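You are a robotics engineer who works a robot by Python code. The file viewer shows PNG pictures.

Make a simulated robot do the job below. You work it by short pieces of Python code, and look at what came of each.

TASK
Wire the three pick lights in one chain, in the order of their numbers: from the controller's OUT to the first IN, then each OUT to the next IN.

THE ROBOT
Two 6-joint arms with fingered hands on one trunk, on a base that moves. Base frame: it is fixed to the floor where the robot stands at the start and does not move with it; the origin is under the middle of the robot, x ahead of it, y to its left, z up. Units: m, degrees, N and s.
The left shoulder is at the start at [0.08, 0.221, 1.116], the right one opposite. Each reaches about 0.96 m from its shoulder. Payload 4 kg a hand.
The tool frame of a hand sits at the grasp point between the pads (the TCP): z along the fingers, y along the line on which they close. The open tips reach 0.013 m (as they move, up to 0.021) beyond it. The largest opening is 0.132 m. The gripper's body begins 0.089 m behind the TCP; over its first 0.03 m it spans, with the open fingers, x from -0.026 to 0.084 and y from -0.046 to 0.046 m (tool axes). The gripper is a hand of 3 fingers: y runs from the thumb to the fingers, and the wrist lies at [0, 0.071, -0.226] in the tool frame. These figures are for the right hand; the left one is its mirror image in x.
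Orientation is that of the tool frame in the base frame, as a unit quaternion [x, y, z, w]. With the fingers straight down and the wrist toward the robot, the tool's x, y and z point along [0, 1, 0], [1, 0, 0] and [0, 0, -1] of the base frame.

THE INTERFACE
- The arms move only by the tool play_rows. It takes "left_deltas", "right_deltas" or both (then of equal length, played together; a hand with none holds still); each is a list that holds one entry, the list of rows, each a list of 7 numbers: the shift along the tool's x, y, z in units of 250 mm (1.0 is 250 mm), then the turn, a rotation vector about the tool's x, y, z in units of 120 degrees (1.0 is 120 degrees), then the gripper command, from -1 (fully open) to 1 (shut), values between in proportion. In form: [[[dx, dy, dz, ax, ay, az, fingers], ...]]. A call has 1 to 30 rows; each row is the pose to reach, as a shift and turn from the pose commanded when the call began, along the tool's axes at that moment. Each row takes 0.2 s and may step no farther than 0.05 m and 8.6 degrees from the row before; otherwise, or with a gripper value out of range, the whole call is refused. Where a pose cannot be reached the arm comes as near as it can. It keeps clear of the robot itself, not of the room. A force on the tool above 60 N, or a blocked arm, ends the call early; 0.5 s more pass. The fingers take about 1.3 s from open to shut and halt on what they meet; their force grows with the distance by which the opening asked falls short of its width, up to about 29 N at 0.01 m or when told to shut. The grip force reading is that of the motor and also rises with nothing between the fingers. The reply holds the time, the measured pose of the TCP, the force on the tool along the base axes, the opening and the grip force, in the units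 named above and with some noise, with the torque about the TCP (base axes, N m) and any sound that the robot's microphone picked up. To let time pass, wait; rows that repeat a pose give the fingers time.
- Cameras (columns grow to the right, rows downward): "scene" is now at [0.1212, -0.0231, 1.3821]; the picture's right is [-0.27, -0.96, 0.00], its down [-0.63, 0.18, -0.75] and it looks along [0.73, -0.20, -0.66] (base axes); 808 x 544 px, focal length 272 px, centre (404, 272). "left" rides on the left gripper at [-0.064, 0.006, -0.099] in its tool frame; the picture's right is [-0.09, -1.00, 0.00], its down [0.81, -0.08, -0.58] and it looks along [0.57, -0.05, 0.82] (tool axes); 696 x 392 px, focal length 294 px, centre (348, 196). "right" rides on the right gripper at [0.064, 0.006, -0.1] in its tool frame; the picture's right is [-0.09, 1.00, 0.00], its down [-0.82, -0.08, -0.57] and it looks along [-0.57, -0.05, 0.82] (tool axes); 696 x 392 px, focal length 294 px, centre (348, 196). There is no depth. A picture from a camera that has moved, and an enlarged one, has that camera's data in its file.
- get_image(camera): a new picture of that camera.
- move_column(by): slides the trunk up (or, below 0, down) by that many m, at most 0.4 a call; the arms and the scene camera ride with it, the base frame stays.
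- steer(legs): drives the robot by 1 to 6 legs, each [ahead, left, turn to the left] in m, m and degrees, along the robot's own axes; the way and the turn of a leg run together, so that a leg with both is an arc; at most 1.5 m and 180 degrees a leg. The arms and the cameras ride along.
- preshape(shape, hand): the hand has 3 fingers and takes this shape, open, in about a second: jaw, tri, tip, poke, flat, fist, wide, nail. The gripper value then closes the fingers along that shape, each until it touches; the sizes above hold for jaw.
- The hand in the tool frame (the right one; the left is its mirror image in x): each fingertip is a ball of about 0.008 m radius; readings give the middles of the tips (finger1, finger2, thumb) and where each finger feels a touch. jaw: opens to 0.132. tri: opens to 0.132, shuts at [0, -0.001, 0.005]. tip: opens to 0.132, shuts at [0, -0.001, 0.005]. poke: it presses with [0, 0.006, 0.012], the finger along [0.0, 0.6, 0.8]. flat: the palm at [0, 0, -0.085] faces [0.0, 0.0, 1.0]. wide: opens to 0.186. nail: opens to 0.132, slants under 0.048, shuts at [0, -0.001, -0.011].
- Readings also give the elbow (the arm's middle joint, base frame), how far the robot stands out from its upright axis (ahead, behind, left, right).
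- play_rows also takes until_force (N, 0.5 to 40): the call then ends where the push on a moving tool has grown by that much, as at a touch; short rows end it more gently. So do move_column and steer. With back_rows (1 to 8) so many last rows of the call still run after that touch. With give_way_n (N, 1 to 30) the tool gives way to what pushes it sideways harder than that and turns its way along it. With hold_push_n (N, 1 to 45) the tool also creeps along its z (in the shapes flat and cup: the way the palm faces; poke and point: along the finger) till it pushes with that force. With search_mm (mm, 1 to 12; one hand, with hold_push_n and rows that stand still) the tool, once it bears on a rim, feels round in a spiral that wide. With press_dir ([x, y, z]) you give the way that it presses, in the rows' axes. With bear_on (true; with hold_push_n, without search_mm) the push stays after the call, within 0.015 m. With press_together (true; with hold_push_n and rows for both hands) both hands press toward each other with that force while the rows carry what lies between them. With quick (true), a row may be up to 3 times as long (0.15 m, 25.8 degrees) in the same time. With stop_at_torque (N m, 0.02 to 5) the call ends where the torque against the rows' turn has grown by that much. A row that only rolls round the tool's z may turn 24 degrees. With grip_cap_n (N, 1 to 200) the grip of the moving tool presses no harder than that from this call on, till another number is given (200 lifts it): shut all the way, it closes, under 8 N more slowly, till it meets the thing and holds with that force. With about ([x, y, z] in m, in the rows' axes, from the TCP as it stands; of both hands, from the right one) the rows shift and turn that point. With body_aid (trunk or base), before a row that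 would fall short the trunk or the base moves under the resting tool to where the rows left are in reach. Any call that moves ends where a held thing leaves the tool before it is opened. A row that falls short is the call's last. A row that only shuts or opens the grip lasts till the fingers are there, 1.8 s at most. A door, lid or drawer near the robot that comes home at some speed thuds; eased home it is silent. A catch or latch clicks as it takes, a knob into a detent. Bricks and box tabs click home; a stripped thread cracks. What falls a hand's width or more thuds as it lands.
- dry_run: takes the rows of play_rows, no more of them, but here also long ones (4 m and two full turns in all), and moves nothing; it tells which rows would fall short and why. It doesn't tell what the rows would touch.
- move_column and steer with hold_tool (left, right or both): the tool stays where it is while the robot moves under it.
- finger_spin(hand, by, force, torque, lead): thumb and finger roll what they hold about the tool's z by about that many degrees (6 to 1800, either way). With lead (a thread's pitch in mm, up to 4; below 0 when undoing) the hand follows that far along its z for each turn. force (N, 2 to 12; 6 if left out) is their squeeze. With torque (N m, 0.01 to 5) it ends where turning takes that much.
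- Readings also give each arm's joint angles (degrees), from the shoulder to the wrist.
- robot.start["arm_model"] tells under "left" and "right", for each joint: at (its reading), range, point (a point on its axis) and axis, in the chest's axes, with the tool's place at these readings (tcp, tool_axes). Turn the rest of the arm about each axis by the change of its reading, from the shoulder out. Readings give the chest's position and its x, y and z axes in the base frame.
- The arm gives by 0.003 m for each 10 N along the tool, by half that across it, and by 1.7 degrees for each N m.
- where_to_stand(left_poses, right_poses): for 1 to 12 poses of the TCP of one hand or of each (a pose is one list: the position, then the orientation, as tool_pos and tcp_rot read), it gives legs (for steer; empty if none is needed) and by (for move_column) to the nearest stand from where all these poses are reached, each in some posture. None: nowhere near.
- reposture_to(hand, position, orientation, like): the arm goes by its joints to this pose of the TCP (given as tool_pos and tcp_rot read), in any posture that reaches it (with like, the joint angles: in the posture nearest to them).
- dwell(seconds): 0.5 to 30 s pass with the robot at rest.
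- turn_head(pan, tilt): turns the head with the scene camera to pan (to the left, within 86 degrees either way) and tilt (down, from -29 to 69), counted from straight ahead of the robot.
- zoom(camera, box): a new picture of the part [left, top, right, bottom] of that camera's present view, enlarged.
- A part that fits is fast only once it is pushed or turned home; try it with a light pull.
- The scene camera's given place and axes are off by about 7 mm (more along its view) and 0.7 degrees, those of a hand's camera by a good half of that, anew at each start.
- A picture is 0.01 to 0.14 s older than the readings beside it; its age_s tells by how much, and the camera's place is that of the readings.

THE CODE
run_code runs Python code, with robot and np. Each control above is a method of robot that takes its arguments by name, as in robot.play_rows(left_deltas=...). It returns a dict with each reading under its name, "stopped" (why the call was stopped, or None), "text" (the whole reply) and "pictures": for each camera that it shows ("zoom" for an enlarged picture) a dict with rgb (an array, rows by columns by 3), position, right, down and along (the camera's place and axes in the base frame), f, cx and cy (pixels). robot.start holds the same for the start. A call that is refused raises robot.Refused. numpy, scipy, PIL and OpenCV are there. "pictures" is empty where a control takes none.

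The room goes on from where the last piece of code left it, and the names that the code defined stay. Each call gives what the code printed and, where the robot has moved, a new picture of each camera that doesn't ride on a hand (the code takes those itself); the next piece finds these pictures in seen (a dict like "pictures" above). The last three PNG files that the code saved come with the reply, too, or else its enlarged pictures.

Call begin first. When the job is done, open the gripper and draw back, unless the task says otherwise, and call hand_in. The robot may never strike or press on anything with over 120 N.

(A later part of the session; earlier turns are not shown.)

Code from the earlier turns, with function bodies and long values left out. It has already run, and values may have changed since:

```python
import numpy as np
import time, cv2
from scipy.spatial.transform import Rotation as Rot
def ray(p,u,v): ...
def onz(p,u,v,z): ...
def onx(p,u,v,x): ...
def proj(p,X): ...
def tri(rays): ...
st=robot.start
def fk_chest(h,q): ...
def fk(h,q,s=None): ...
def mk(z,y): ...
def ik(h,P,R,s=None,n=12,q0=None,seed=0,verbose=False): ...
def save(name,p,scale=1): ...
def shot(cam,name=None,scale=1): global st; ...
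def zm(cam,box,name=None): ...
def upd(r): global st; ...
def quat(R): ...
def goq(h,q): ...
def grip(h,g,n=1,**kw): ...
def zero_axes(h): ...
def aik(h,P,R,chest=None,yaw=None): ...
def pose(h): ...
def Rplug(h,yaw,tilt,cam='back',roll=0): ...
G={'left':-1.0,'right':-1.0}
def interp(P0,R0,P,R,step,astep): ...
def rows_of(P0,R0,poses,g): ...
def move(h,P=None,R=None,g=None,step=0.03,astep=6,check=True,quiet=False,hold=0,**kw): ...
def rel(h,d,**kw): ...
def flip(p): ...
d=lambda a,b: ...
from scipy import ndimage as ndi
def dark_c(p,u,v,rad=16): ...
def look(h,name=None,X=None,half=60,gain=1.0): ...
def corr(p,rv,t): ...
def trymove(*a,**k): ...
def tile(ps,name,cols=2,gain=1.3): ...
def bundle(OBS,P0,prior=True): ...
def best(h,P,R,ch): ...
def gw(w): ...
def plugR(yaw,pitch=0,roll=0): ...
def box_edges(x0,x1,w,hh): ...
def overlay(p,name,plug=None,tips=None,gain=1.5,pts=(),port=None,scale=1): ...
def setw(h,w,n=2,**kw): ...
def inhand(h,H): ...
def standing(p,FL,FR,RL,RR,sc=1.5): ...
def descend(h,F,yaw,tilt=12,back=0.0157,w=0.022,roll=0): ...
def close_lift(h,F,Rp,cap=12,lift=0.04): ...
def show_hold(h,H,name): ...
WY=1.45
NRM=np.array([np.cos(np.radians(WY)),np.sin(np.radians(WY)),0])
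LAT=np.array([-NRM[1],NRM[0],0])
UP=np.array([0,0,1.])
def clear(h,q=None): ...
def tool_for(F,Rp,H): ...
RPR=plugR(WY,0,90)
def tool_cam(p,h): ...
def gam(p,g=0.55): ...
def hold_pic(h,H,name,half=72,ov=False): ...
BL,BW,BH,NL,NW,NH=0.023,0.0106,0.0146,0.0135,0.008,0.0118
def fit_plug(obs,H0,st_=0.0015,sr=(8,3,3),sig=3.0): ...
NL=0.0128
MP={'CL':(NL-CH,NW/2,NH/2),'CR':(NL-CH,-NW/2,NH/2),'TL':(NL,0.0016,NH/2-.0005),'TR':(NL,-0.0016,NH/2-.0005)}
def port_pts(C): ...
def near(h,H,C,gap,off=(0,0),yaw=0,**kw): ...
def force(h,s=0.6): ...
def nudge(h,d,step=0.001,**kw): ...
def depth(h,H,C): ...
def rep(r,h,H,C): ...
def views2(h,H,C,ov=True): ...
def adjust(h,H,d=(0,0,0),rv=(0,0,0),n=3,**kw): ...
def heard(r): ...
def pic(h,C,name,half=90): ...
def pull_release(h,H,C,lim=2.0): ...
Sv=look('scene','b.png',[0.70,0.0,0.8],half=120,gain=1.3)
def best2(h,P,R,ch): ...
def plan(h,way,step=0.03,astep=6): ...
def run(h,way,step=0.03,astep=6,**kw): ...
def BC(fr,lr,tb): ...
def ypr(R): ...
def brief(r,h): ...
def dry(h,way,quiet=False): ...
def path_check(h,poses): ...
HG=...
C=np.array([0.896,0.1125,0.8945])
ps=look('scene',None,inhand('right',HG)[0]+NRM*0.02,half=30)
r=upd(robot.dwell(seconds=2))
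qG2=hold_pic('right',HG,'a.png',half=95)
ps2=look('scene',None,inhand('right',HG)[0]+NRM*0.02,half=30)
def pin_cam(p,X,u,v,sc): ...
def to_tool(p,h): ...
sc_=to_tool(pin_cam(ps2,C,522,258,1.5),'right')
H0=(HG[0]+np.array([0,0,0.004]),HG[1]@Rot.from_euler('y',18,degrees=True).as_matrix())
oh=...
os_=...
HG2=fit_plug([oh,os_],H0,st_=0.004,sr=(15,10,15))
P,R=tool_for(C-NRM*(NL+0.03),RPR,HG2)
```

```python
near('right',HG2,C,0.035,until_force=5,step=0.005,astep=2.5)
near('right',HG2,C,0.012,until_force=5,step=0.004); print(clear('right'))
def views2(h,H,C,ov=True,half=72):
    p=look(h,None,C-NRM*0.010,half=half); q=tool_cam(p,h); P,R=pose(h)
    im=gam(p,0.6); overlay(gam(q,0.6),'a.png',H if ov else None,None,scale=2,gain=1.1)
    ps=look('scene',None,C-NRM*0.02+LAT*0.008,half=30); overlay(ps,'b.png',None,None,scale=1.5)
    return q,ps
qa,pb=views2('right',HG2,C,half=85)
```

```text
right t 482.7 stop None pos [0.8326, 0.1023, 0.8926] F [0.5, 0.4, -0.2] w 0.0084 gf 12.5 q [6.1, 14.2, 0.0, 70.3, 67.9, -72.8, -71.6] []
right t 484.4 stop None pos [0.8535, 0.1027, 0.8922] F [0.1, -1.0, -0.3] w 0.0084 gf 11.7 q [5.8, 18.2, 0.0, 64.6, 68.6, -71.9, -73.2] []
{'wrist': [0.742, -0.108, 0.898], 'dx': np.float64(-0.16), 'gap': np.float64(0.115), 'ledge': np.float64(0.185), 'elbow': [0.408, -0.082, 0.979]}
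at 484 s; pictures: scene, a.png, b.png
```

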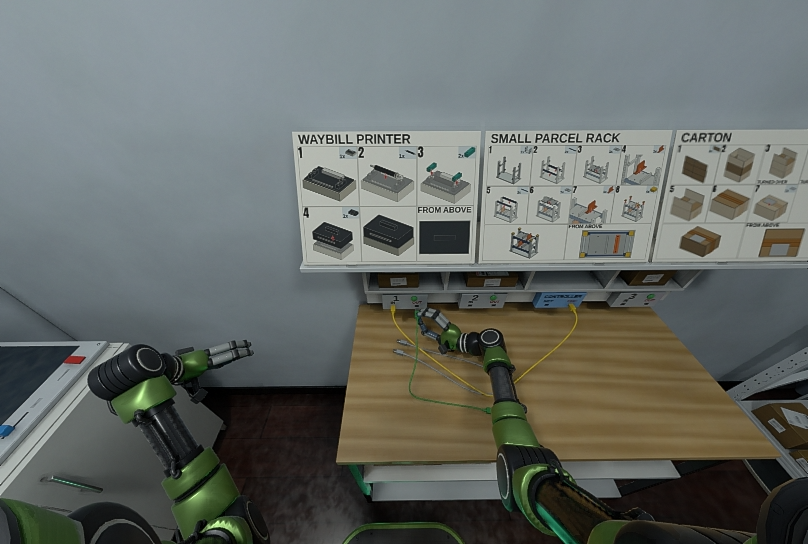

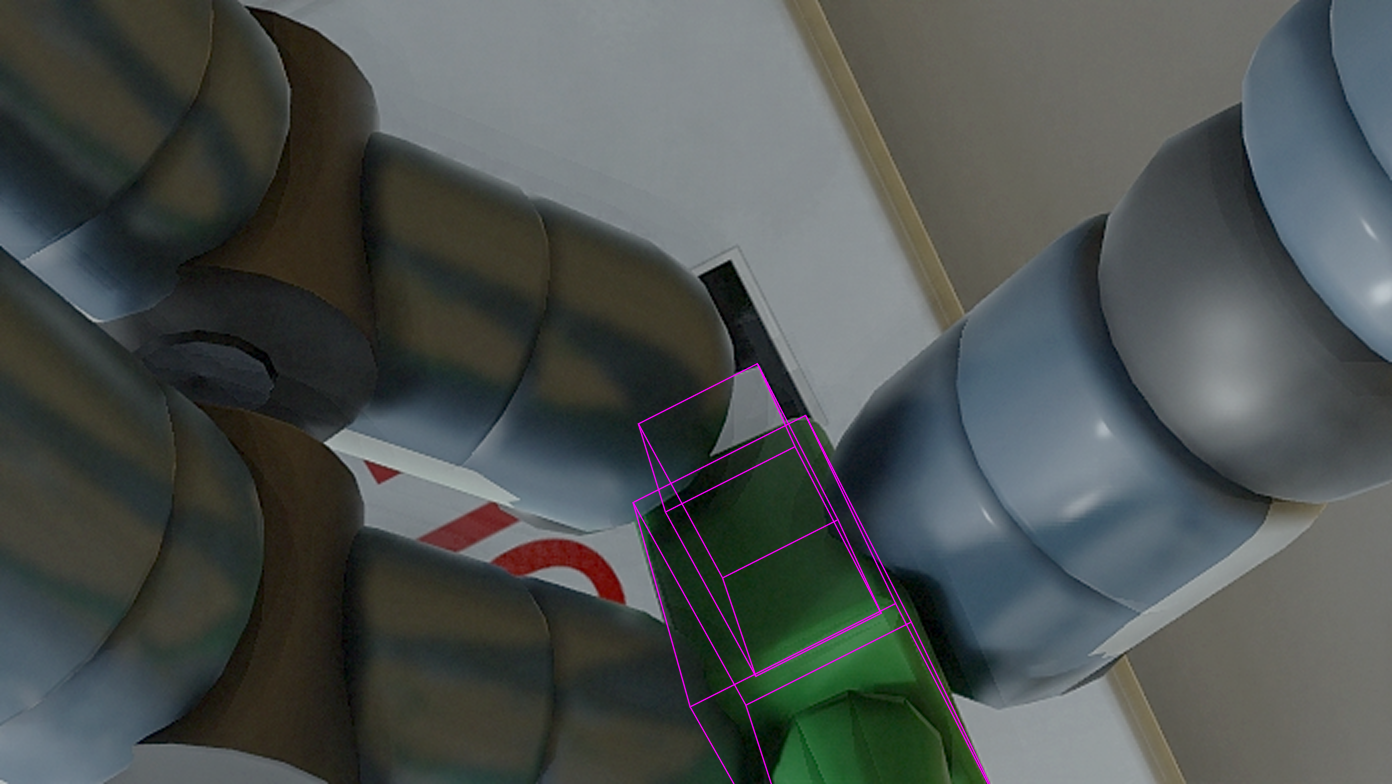

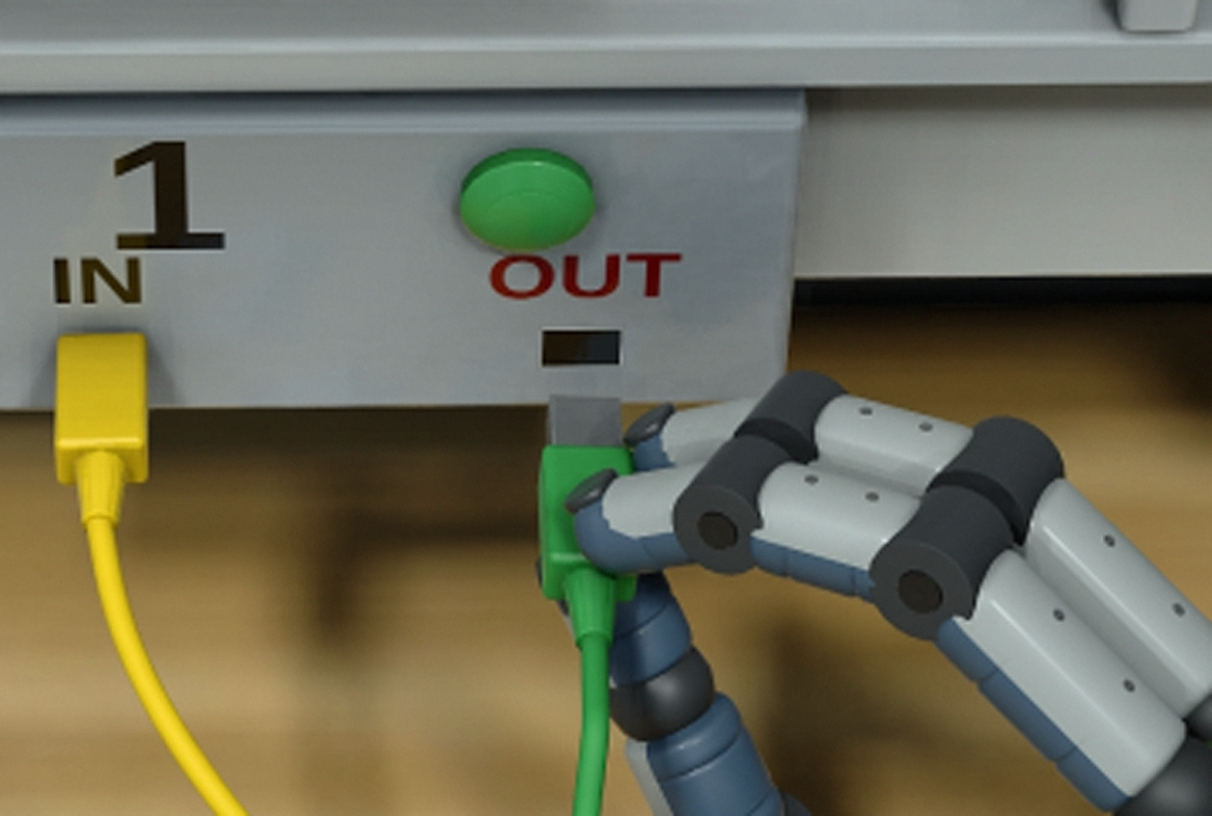

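```python
r=adjust('right',HG2,NRM*0.008+LAT*0.0002,NRM*-3.0+UP*0.5,n=6,until_force=3); rep(r,'right',HG2,C)
qa,pb=views2('right',HG2,C,ov=False,half=72)
```

```text
stop:  | tip in/left/up mm [-6.7  0.3 -0.6] F [-0.4, 0.0, 0.2] T [-0.02, 0.02, 0.0] w 0.0084 [[0.0104, 0.0052, 0.0035], [-0.008, 0.0075, 0.0128], [0.0019, -0.0069, 0.0042]] []
at 486 s; pictures: scene, a.png, b.png
```

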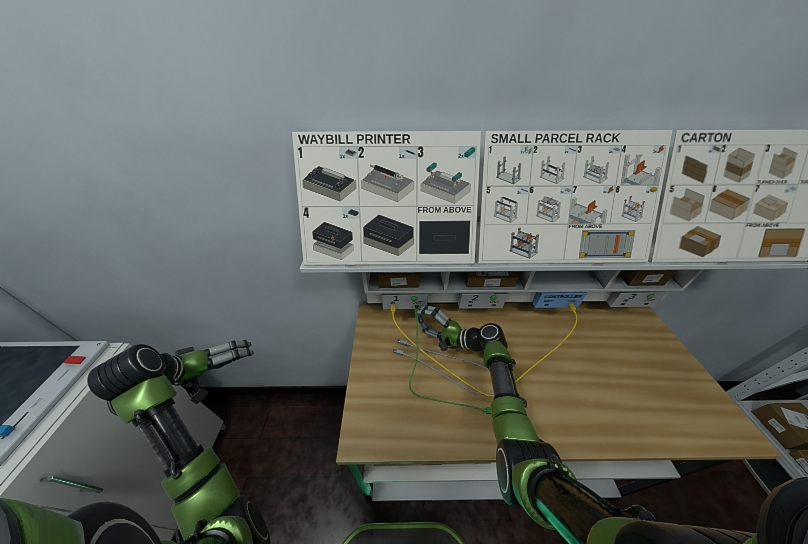

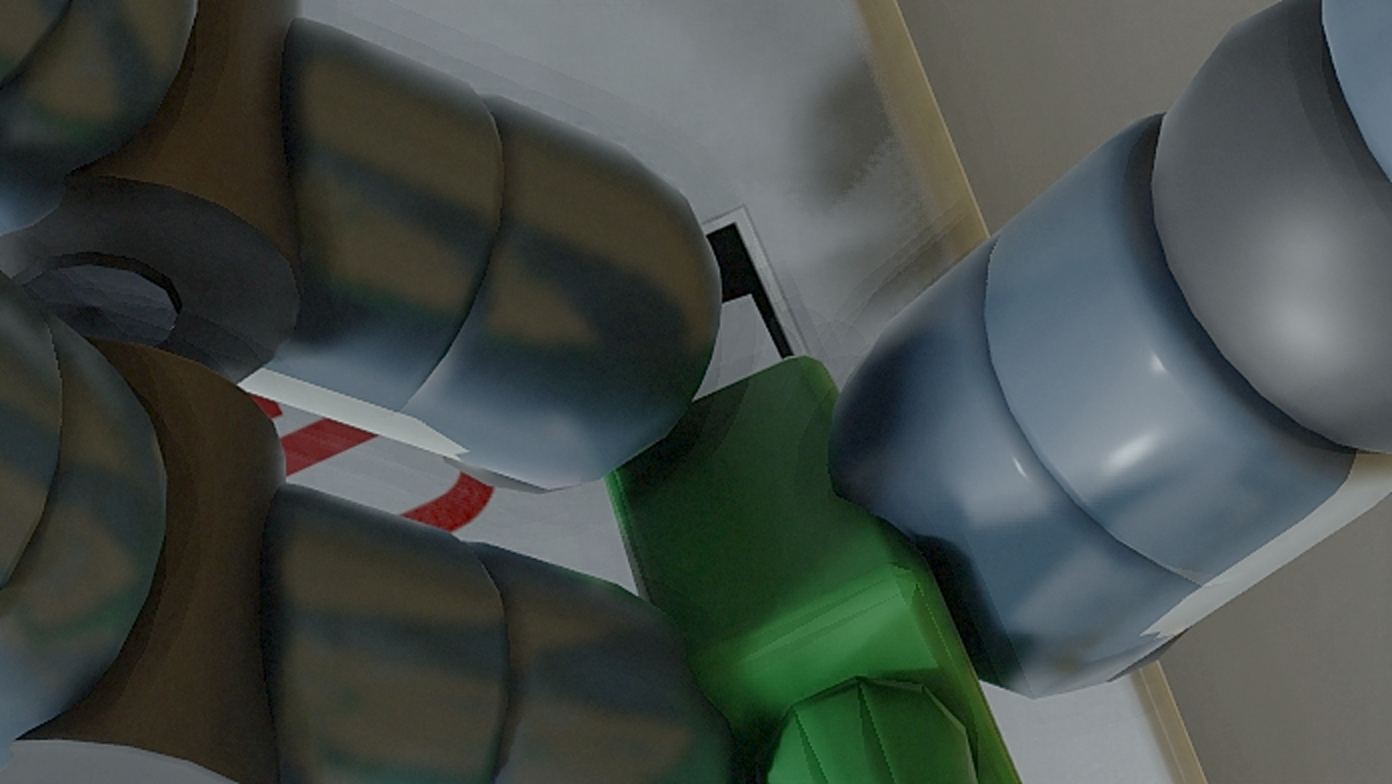

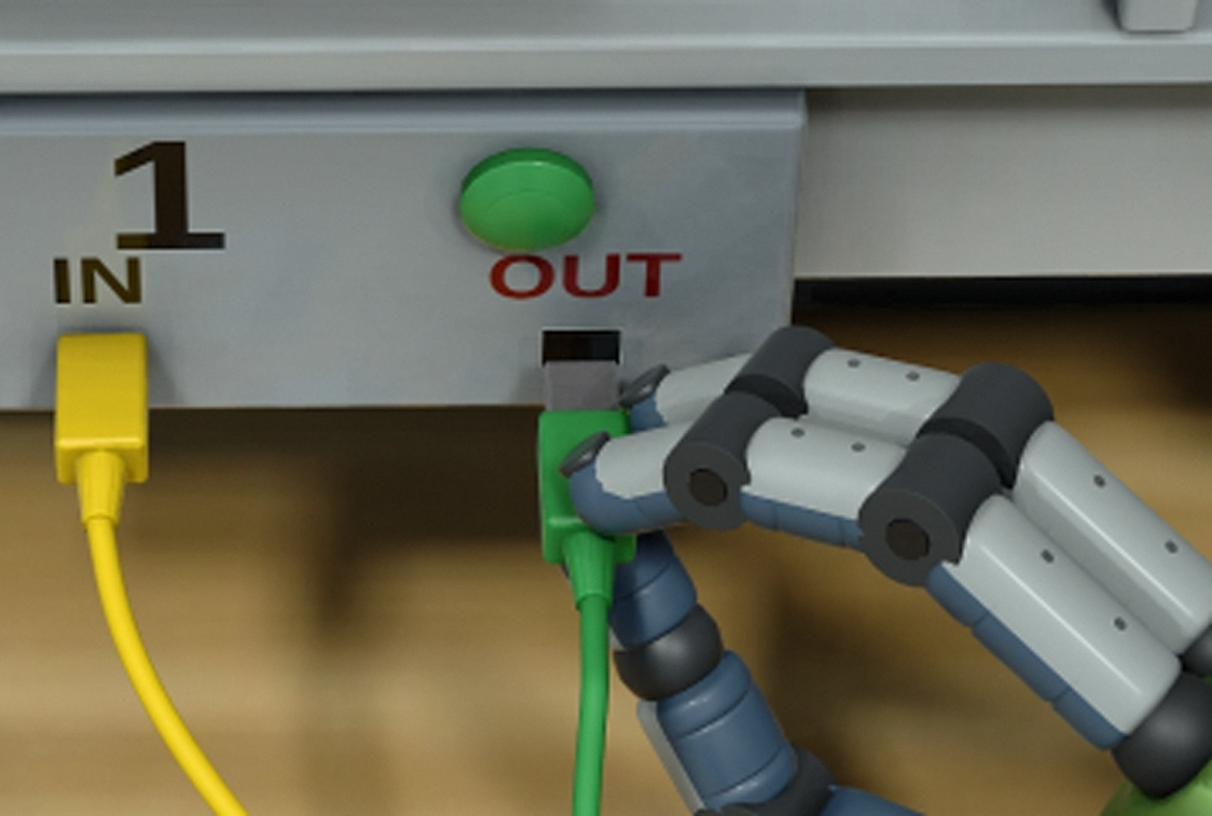

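```python
r=nudge('right',NRM*0.016,step=0.0008,until_force=5); rep(r,'right',HG2,C); print(force('right'))
qa,pb=views2('right',HG2,C,ov=False,half=72)
```

```text
stop: stopped in row 17 (right hand): the force on the tool change | tip in/left/up mm [ 6.  -0.3 -1. ] F [1.6, -0.3, 0.1] T [0.0, 0.01, -0.01] w 0.0085 [[0.0109, 0.0043, 0.0031], [-0.0082, 0.0068, 0.0119], [0.0016, -0.0069, 0.0041]] []
[ 2.12 -0.48 -1.  ]
at 490 s; pictures: scene, a.png, b.png
```

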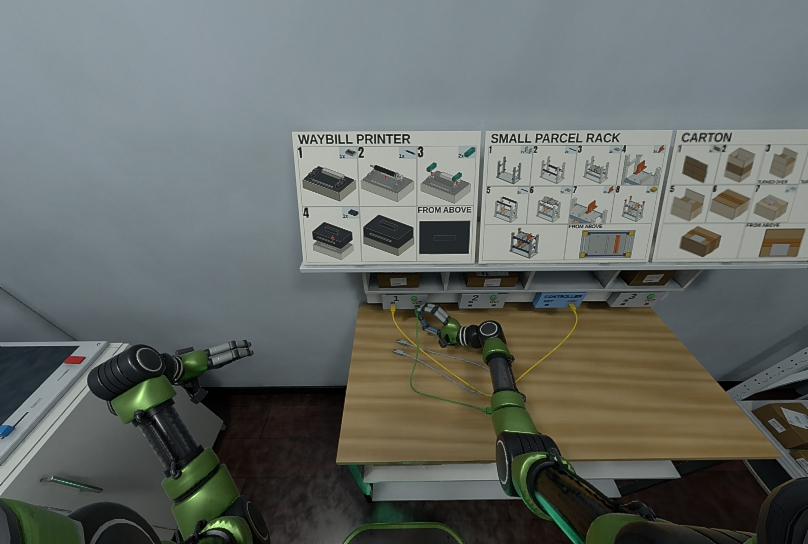

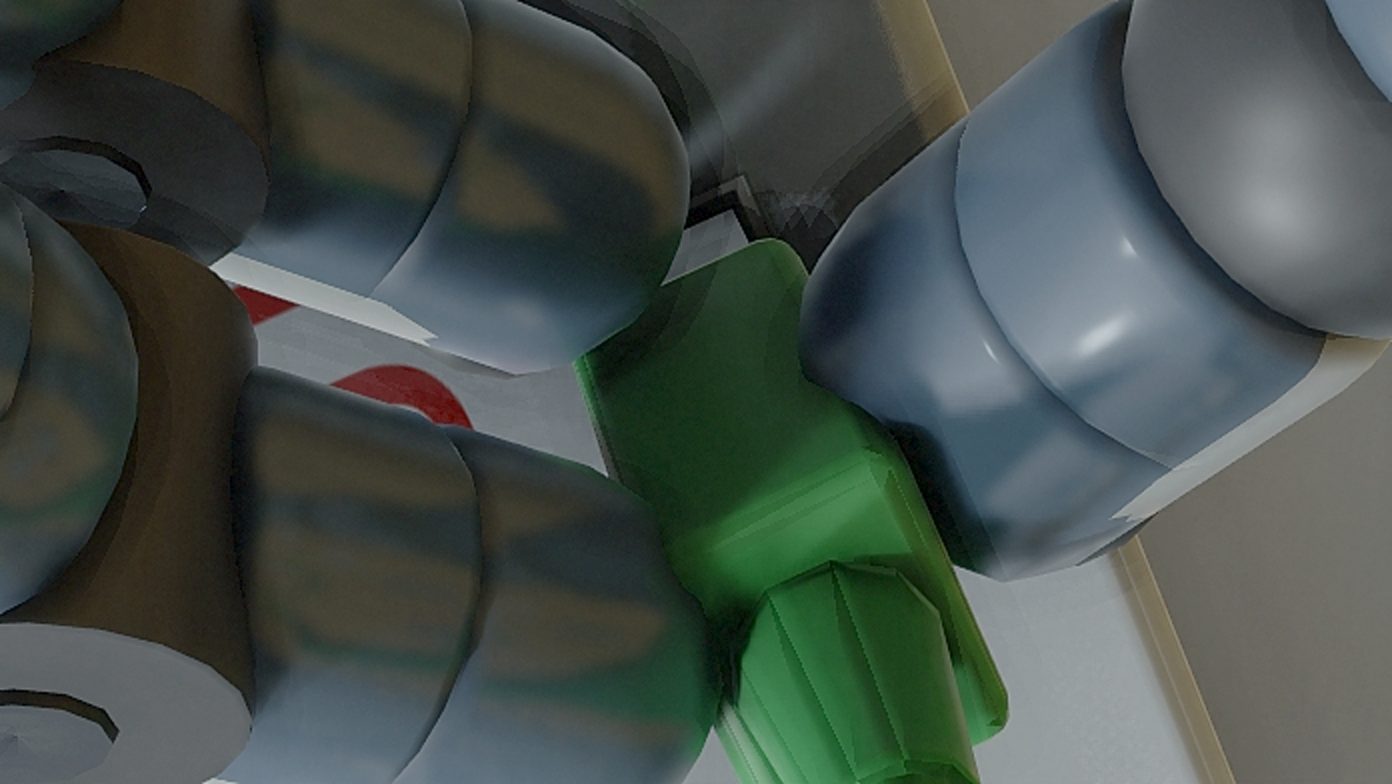

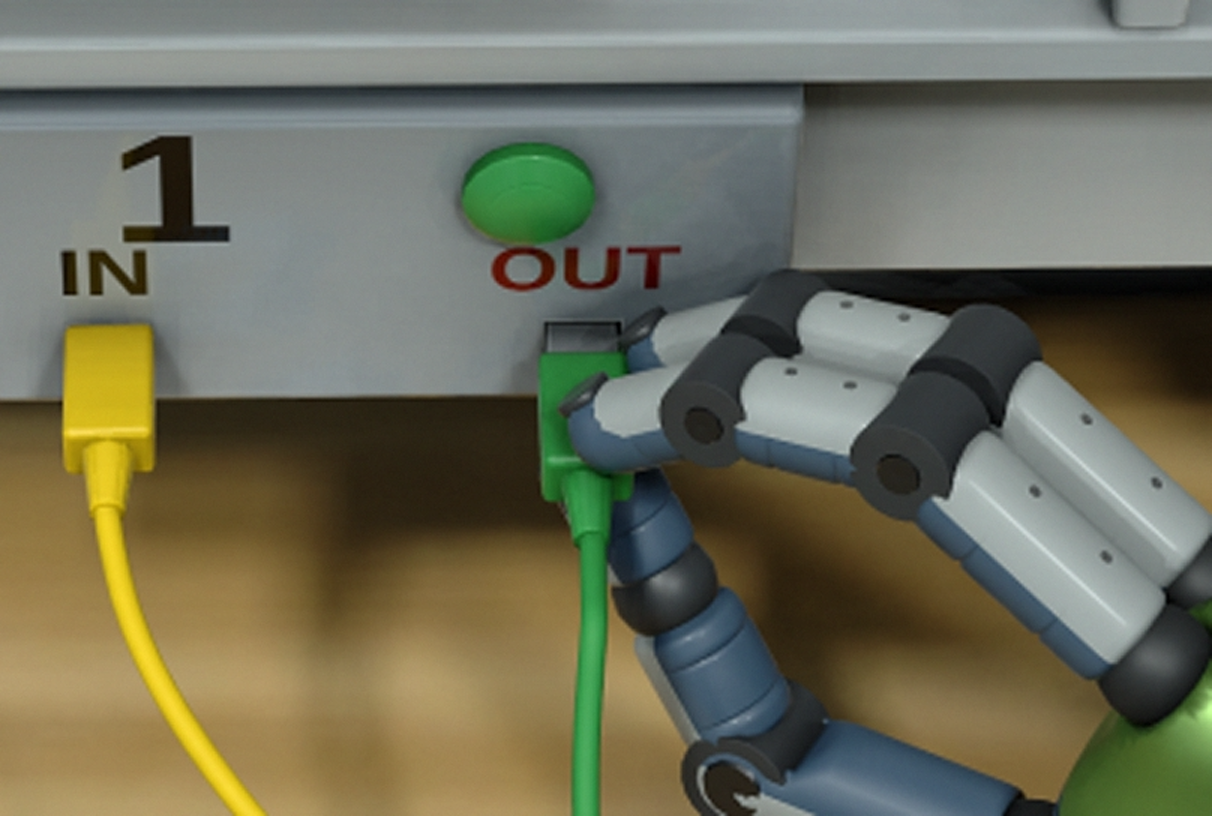

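```python
r=nudge('right',NRM*0.0035,step=0.0006); rep(r,'right',HG2,C); print(force('right'))
din=depth('right',HG2,C)
r=nudge('right',-NRM*0.001); r=setw('right',0.022); rep(r,'right',HG2,C)
pic('right',C,'b.png')
Rr=Rplug('right',WY,15,roll=92)
Pr=C-NRM*0.0265-LAT*0.0075+UP*0.0003
P,R=pose('right')
move('right',P-NRM*0.005,R,step=0.003,quiet=True)
move('right',Pr-NRM*0.002,Rr,step=0.003,astep=3,until_force=2)
pc=look('right',None,C-NRM*0.012,half=90); overlay(gam(pc,0.7),'a.png',None,st['right_fingertips'],scale=1.5,gain=1.1); print(clear('right'))
ps=look('scene',None,C-NRM*0.02+LAT*0.008,half=30); overlay(ps,'c.png',None,None,scale=1.5)
```

```text
stop:  | tip in/left/up mm [ 6.5 -0.1 -0.7] F [-5.4, -1.3, -0.7] T [0.03, 0.0, -0.01] w 0.0085 [[0.0101, 0.005, 0.0036], [-0.0097, 0.0074, 0.012], [0.0013, -0.0064, 0.0042]] []
[-5.38 -1.3  -0.27]
stop:  | tip in/left/up mm [ 5.4  2.4 -1.1] F [-3.7, -0.9, -1.7] T [0.0, -0.03, 0.02] w 0.022 [None, [-0.0159, 0.0178, 0.0142], None] []
right t 498.5 stop None pos [0.8666, 0.1058, 0.8947] F [-0.1, 0.0, 0.0] w 0.0212 gf 0.0 q [6.2, 29.4, 0.0, 57.7, 51.9, -81.5, -86.5] []
{'wrist': [0.811, -0.115, 0.96], 'dx': np.float64(-0.091), 'gap': np.float64(0.048), 'ledge': np.float64(0.118), 'elbow': [0.473, -0.087, 1.015]}
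at 498 s; pictures: scene, b.png, a.png, c.png
```

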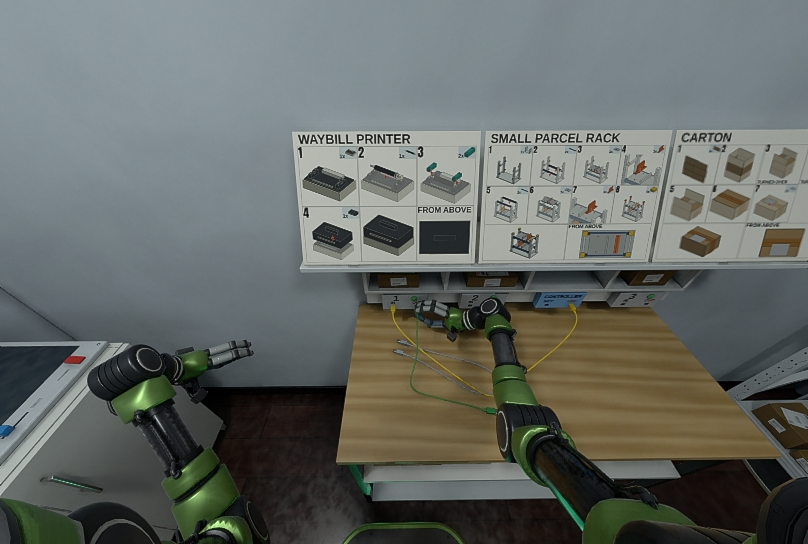

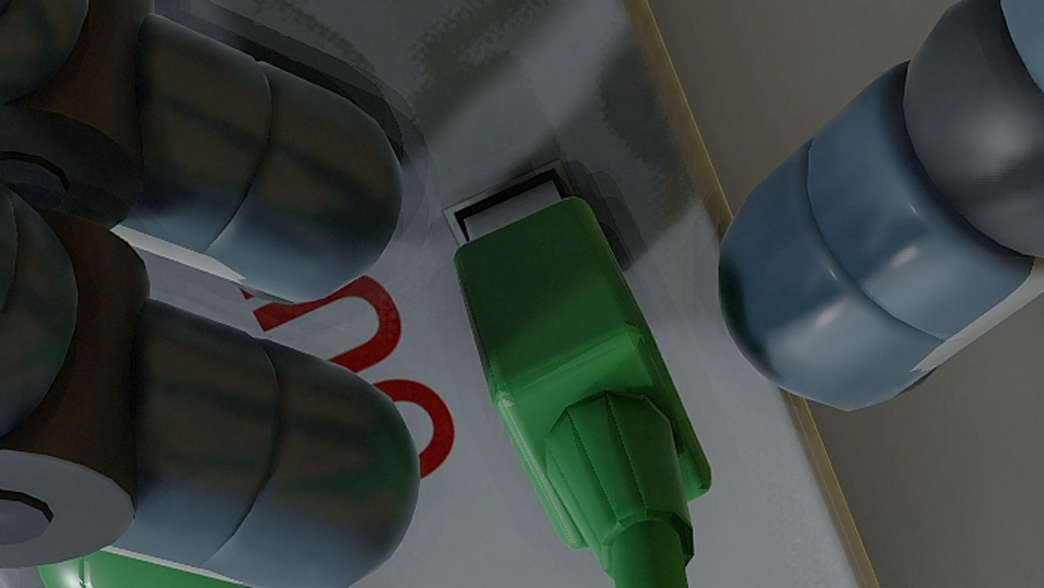

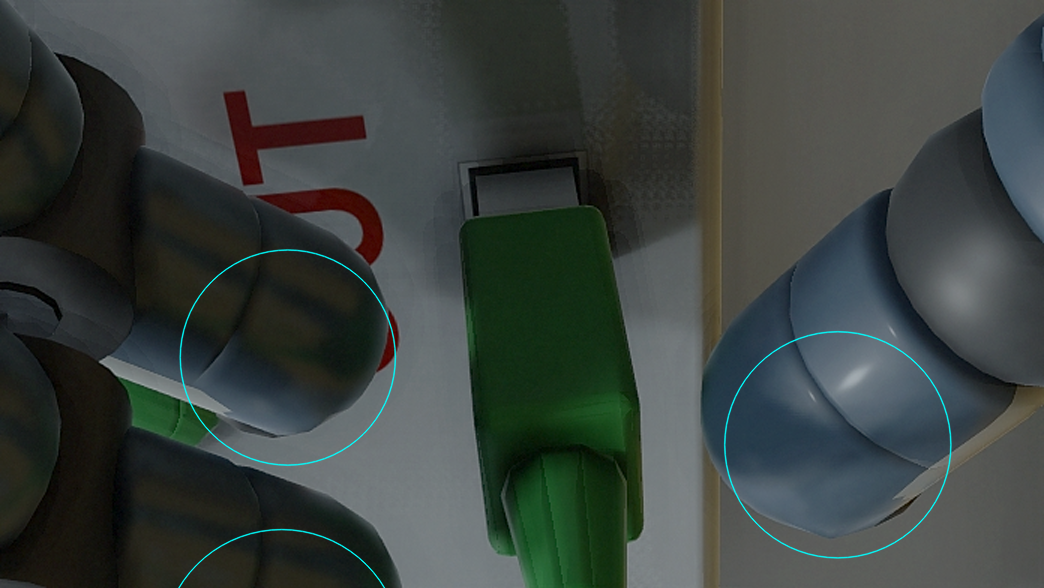

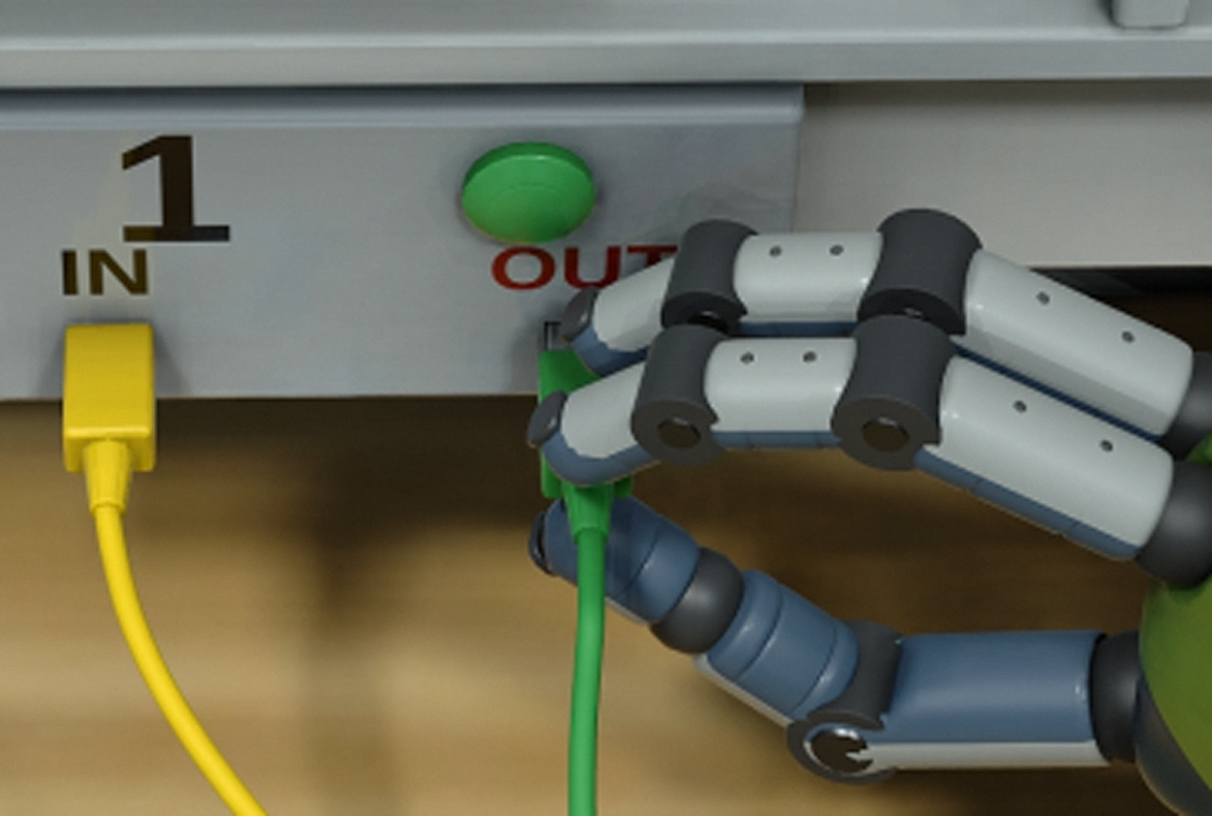

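```python
def push_home(h,H,C,cap=14,lim=15,n=9):
    G[h]=1.0; r=grip(h,1.0,2,grip_cap_n=cap); rep(r,h,H,C); print(r[h+'_fingertips'],force(h))
    P0=pose(h)[0]; snapped=False
    for i in range(n):
        r=nudge(h,NRM*0.0017,step=0.0006,until_force=16); hd=heard(r); f=force(h,0.5); snapped|=bool(hd)
        print(round(float((pose(h)[0]-P0)@NRM*1000),1),f,hd,st.get(h+'_touch'))
        if f@NRM<-(lim if snapped else lim+5): break
    return snapped
r=nudge('right',-LAT*0.0028+NRM*0.0018)
pic('right',C,'b.png')
push_home('right',HG2,C,lim=13.5)
pic('right',C,'a.png');
```

```text
stop:  | tip in/left/up mm [-3.   9.7  0.9] F [0.7, -0.4, -0.7] T [0.0, -0.03, 0.0] w 0.006 [[0.011, 0.0039, 0.0057], [-0.0109, 0.0061, 0.0054], [0.0, -0.0042, 0.004]] []
[[0.0116, 0.009, 0.0049], [-0.0122, 0.012, 0.0046], [0.0001, -0.0105, 0.0038]] [-0.15 -0.05 -0.2 ]
0.6 [-4.6  -0.13  0.12] [] [[0.0108, 0.0038, 0.0053], [-0.0112, 0.0059, 0.0056], [0.0009, -0.0049, 0.0039]]
0.3 [-7.49 -0.73  0.2 ] [] [[0.0114, 0.0038, 0.0061], [-0.0106, 0.0059, 0.0051], [0.0009, -0.0046, 0.0046]]
0.8 [-8.47 -0.83 -0.28] [] [[0.0107, 0.0042, 0.0055], [-0.0106, 0.006, 0.0048], [0.0003, -0.0046, 0.0043]]
3.5 [-11.68  -1.54   1.04] [] [[0.0114, 0.0034, 0.0057], [-0.0115, 0.0064, 0.0047], [-0.0003, -0.0055, 0.0042]]
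4.4 [-12.63  -1.8    0.26] [] [[0.011, 0.0037, 0.006], [-0.0114, 0.0061, 0.0049], [0.0002, -0.005, 0.0039]]
6.8 [-10.21  -1.32   0.01] ['heard: snap'] [[0.0112, 0.0041, 0.006], [-0.0121, 0.0054, 0.0057], [-0.0002, -0.0046, 0.0034]]
8.1 [-12.89  -1.85   0.47] [] [[0.0094, 0.0037, 0.0054], [-0.0125, 0.0079, 0.0065], [0.0002, -0.0051, 0.004]]
8.2 [-15.16  -1.74   0.18] [] [[0.0103, 0.004, 0.0063], [-0.0126, 0.0083, 0.0068], [-0.0007, -0.004, 0.0043]]
at 513 s; pictures: scene, b.png, a.png
```

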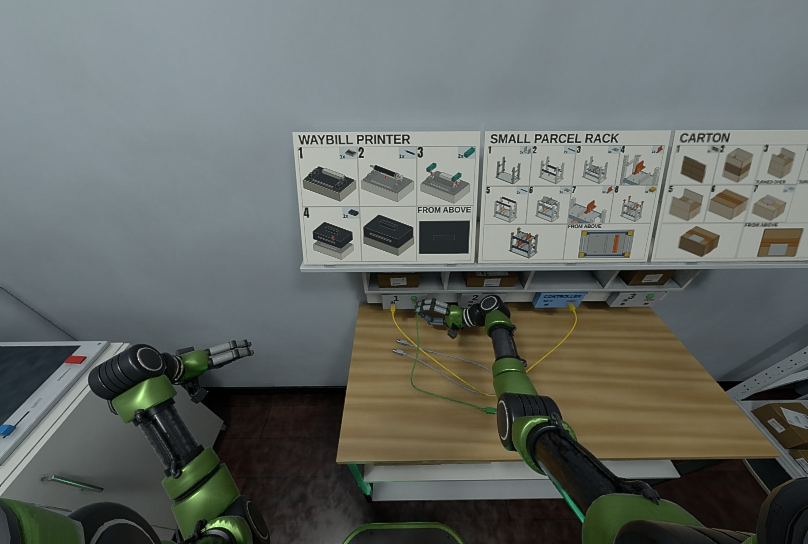

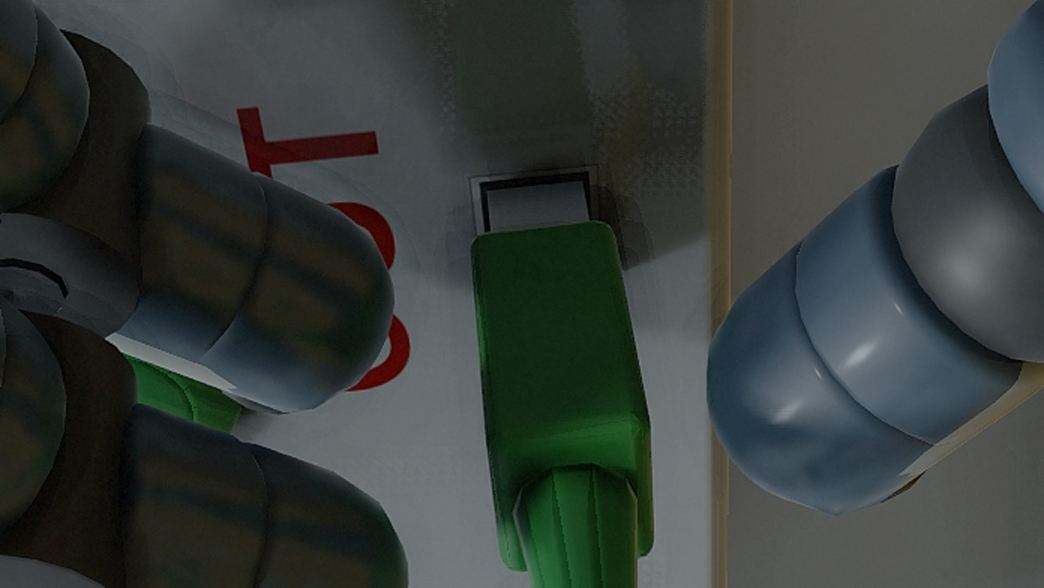

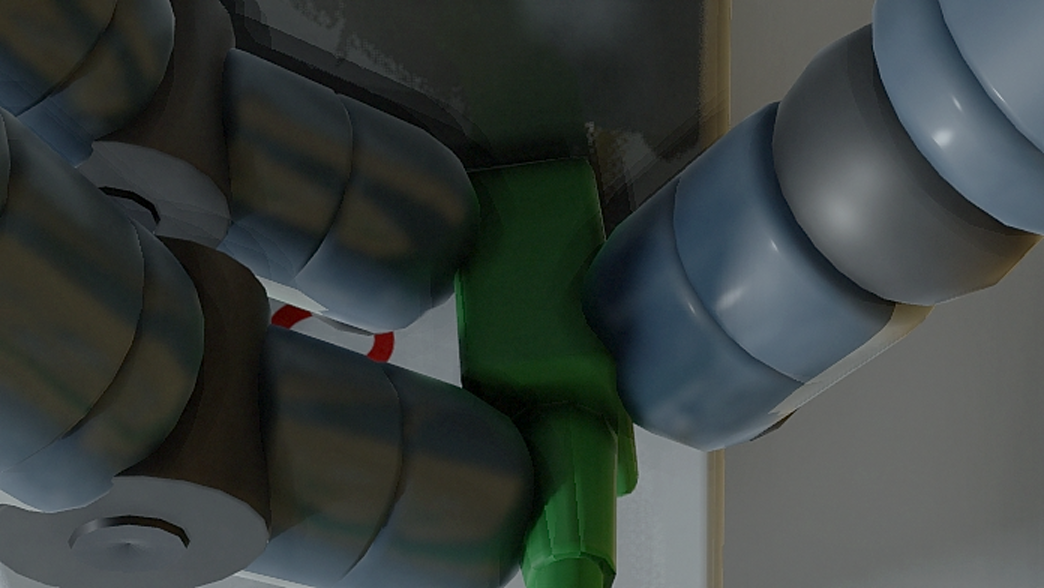

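```python
def pull_release(h,H,C,lim=2.0):
    f=force(h,0.5)
    for i in range(16):
        r=nudge(h,-NRM*(0.002 if f@NRM<-6 else 0.0008)); hd=heard(r); f=force(h,0.5); print(round(float(f@NRM),1),hd,end='; ')
        if f@NRM>lim: break
    r=setw(h,0.018); rep(r,h,H,C)
    P,R=pose(h); move(h,P-R[:,2]*0.04-NRM*0.006,R,step=0.01)
pull_release('right',HG2,C)
pic('right',C,'a.png',half=60)
way=[([0.76,-0.02,0.96],Rplug('right',0,25,roll=70))]
if dry('right',way,True): run('right',way,step=0.02)
r=upd(robot.move_column(by=0.15))
way=[([0.68,-0.32,1.06],Rplug('right',0,35,roll=45))]
if dry('right',way,True): run('right',way,step=0.025)
Sg=look('scene','b.png',[0.70,0.0,0.80],half=100,gain=1.4)
```

```text
-13.5 []; -7.8 []; -2.0 []; 1.9 []; 2.7 []; stop:  | tip in/left/up mm [2.5 8.4 2. ] F [-0.5, 0.0, -0.2] T [0.0, 0.01, -0.03] w 0.0172 None []
right t 521.4 stop None pos [0.8595, 0.0647, 0.8933] F [-0.2, 0.4, -0.1] w 0.0181 gf 0.0 q [10.6, 28.8, 0.0, 58.4, 52.0, -85.0, -89.1] []
right t 523.5 stop None pos [0.7599, -0.02, 0.9603] F [-0.1, -0.4, -1.4] w 0.0181 gf 0.0 q [17.8, 10.9, 0.0, 109.0, 31.6, -104.9, -72.8] []
right t 529.5 stop None pos [0.6789, -0.3201, 1.0596] F [-0.1, -0.1, -0.1] w 0.0181 gf 0.1 q [50.3, 12.9, 0.0, 105.3, 19.4, -99.2, -108.3] []
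at 530 s; pictures: scene, a.png, b.png
```

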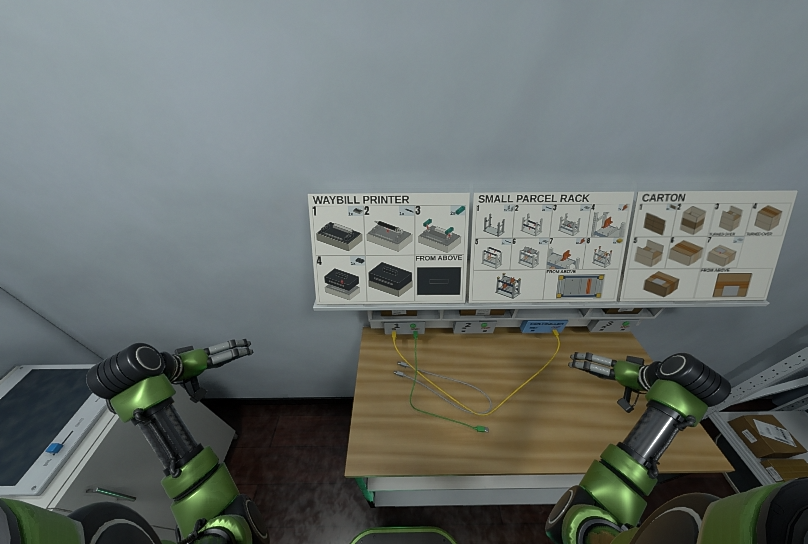

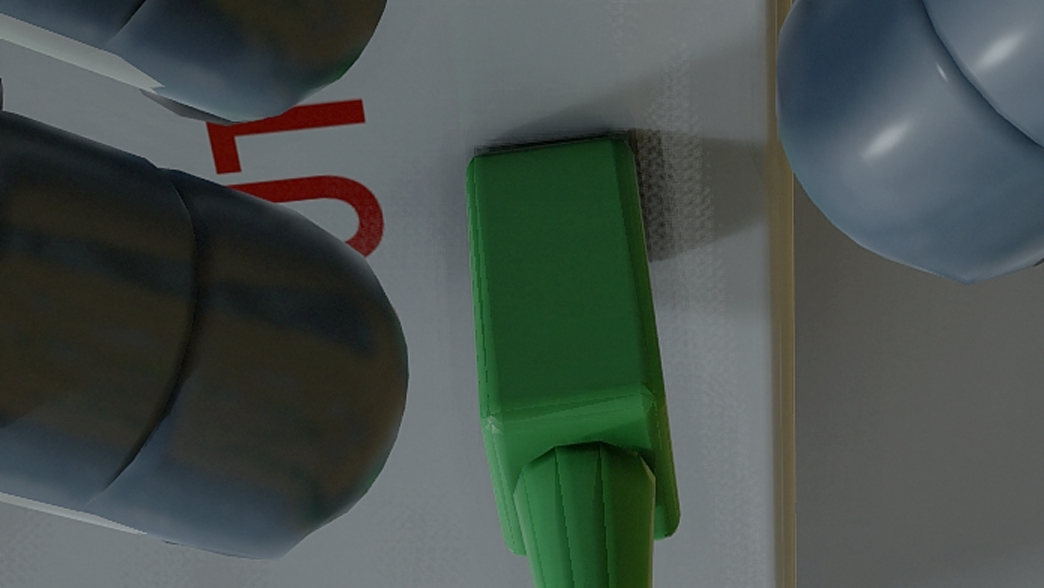

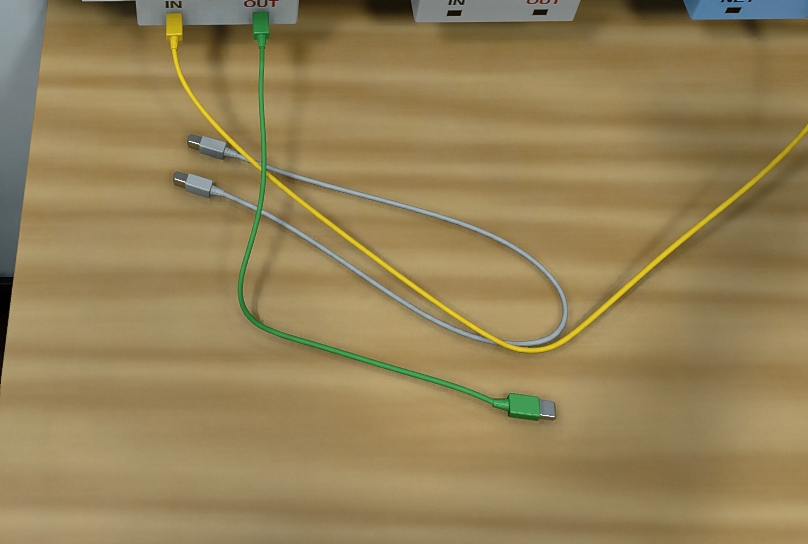

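```python
Sw=look('scene','b.png',[0.72,-0.12,0.82],half=140,gain=1.4)
def colmask(p,col):
    hsv=cv2.cvtColor(p['rgb'],cv2.COLOR_RGB2HSV); H,S,V=[hsv[...,i].astype(int) for i in range(3)]
    if col=='y': return (H>=22)&(H<=32)&(S>175)&(V>80)
    if col=='g': return (H>=50)&(H<=75)&(S>110)&(V>35)
def curve3d(pa,pb,col,zs=np.arange(0.78,0.93,0.002),stepu=25):
    ma=colmask(pa,col); D=ndi.distance_transform_edt(~colmask(pb,col))-ndi.distance_transform_edt(colmask(pb,col)); out=[]
    for u in range(5,ma.shape[1],stepu):
        vs=np.nonzero(ma[:,u])[0]
        if len(vs)==0: continue
        for grp in np.split(vs,np.nonzero(np.diff(vs)>3)[0]+1):
            v=grp.mean()+.5; c=[]
            for z in zs:
                X=onz(pa,u+.5,v,z); w=proj(pb,X); c.append(ndi.map_coordinates(D,[[w[1]-.5],[w[0]-.5]],order=1,cval=99)[0])
            k=int(np.argmin(c))
            if c[k]<0.5: out.append(onz(pa,u+.5,v,zs[k]))
    return np.array(out)
print(curve3d(Sv,Sw,'y').round(3))
Sz=look('scene','a.png',[0.595,-0.10,0.79],half=25,gain=1.4)
```

```text
[[ 0.806  0.178  0.884]
 [ 0.782  0.151  0.868]
 [ 0.768  0.126  0.844]
 [ 0.745  0.099  0.848]
 [ 0.728  0.073  0.84 ]
 [ 0.709  0.047  0.84 ]
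 [ 0.694  0.023  0.832]
 [ 0.681 -0.002  0.82 ]
 [ 0.666 -0.026  0.816]
 [ 0.65  -0.049  0.816]
 [ 0.616 -0.067  0.866]
 [ 0.651 -0.123  0.78 ]
 [ 0.669 -0.148  0.78 ]
 [ 0.689 -0.175  0.78 ]
 [ 0.706 -0.201  0.79 ]
 [ 0.726 -0.228  0.794]
 [ 0.74  -0.253  0.808]
 [ 0.76  -0.282  0.81 ]
 [ 0.774 -0.307  0.828]
 [ 0.793 -0.335  0.836]
 [ 0.815 -0.362  0.852]
 [ 0.898 -0.405  0.876]
 [ 0.845 -0.387  0.884]]
at 530 s; pictures: b.png, a.png
```

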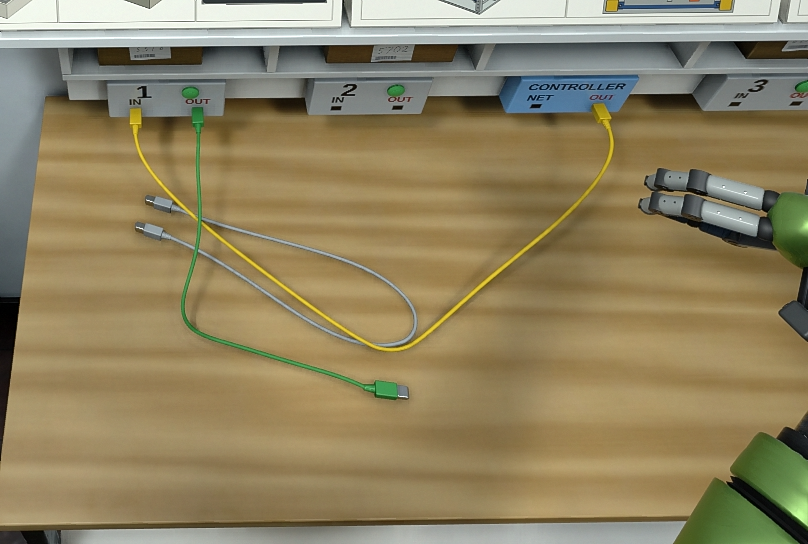

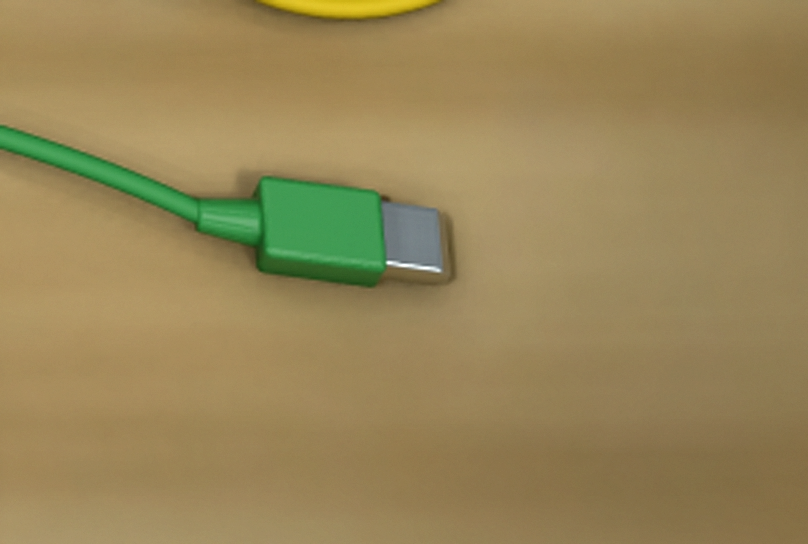

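```python
r=upd(robot.steer(legs=[[0,-0.13,0]])); print(r['robot x, y, heading'],r['chest position'])
setw('right',0.004)
Rd=Rplug('right',-50,2)
way=[([0.68,-0.15,0.93],Rplug('right',-35,15,roll=20)),([0.692,-0.098,0.835],Rd)]
print(path_check('right',plan('right',way)))
if dry('right',way,True):
    run('right',way,step=0.02)
    d1=look('right',None); overlay(d1,'a.png',None,None,scale=2,pts=[[0.692,-0.098,0.784]])
```

```text
[0.176, 0.0211, 1.4] [0.1776, 0.0165, 1.4691]
(-5.7, 11.600000000000001, array([ -16.3,   20.8,    0. ,   63.4,  -18.2, -120.3,  -25.6]))
dry: right hand would fall short: row 10, 11, 12, 13 (row 10: joint 5 at its end (1 is at the shoulder); short by 0.005 m and 2.0 degrees; the last pose is in reach with the trunk moved by 0.05 m; with body_aid the robot looks for a place from which the rows are in
at 533 s; pictures: scene
```

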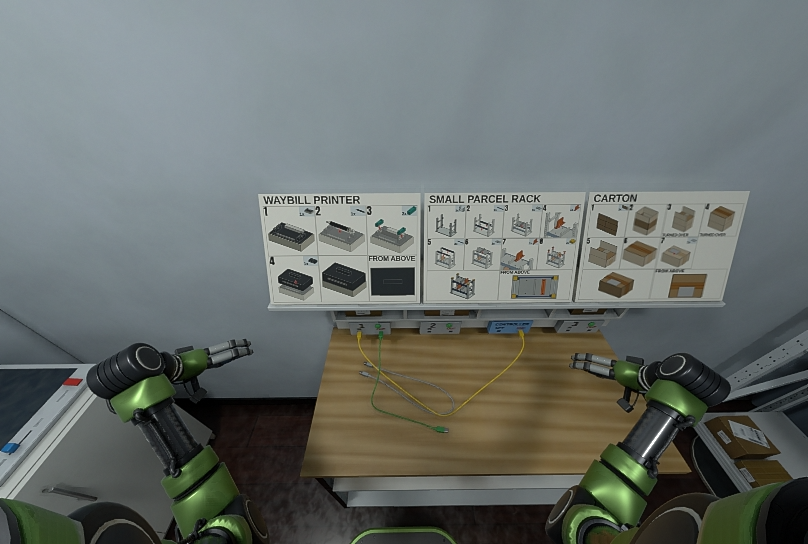

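```python
Rd=Rplug('right',-15,8)
way=[([0.68,-0.15,0.93],Rplug('right',-15,18,roll=20)),([0.692,-0.098,0.835],Rd)]
print(path_check('right',plan('right',way)))
if dry('right',way,True):
    run('right',way,step=0.02)
    d1=look('right',None); overlay(d1,'a.png',None,None,scale=2,pts=[[0.692,-0.098,0.784]])
```

```text
(8.8, 10.799999999999997, array([ -21.6,   12.2,    0. ,   75.3,  -36.7, -106.2,  -53.5]))
right t 539.2 stop None pos [0.692, -0.098, 0.8334] F [-0.1, -0.1, -0.7] w 0.0039 gf 0.0 q [-21.4, 11.6, 0.0, 76.1, -36.9, -106.3, -53.9] []
at 539 s; pictures: scene, a.png
```

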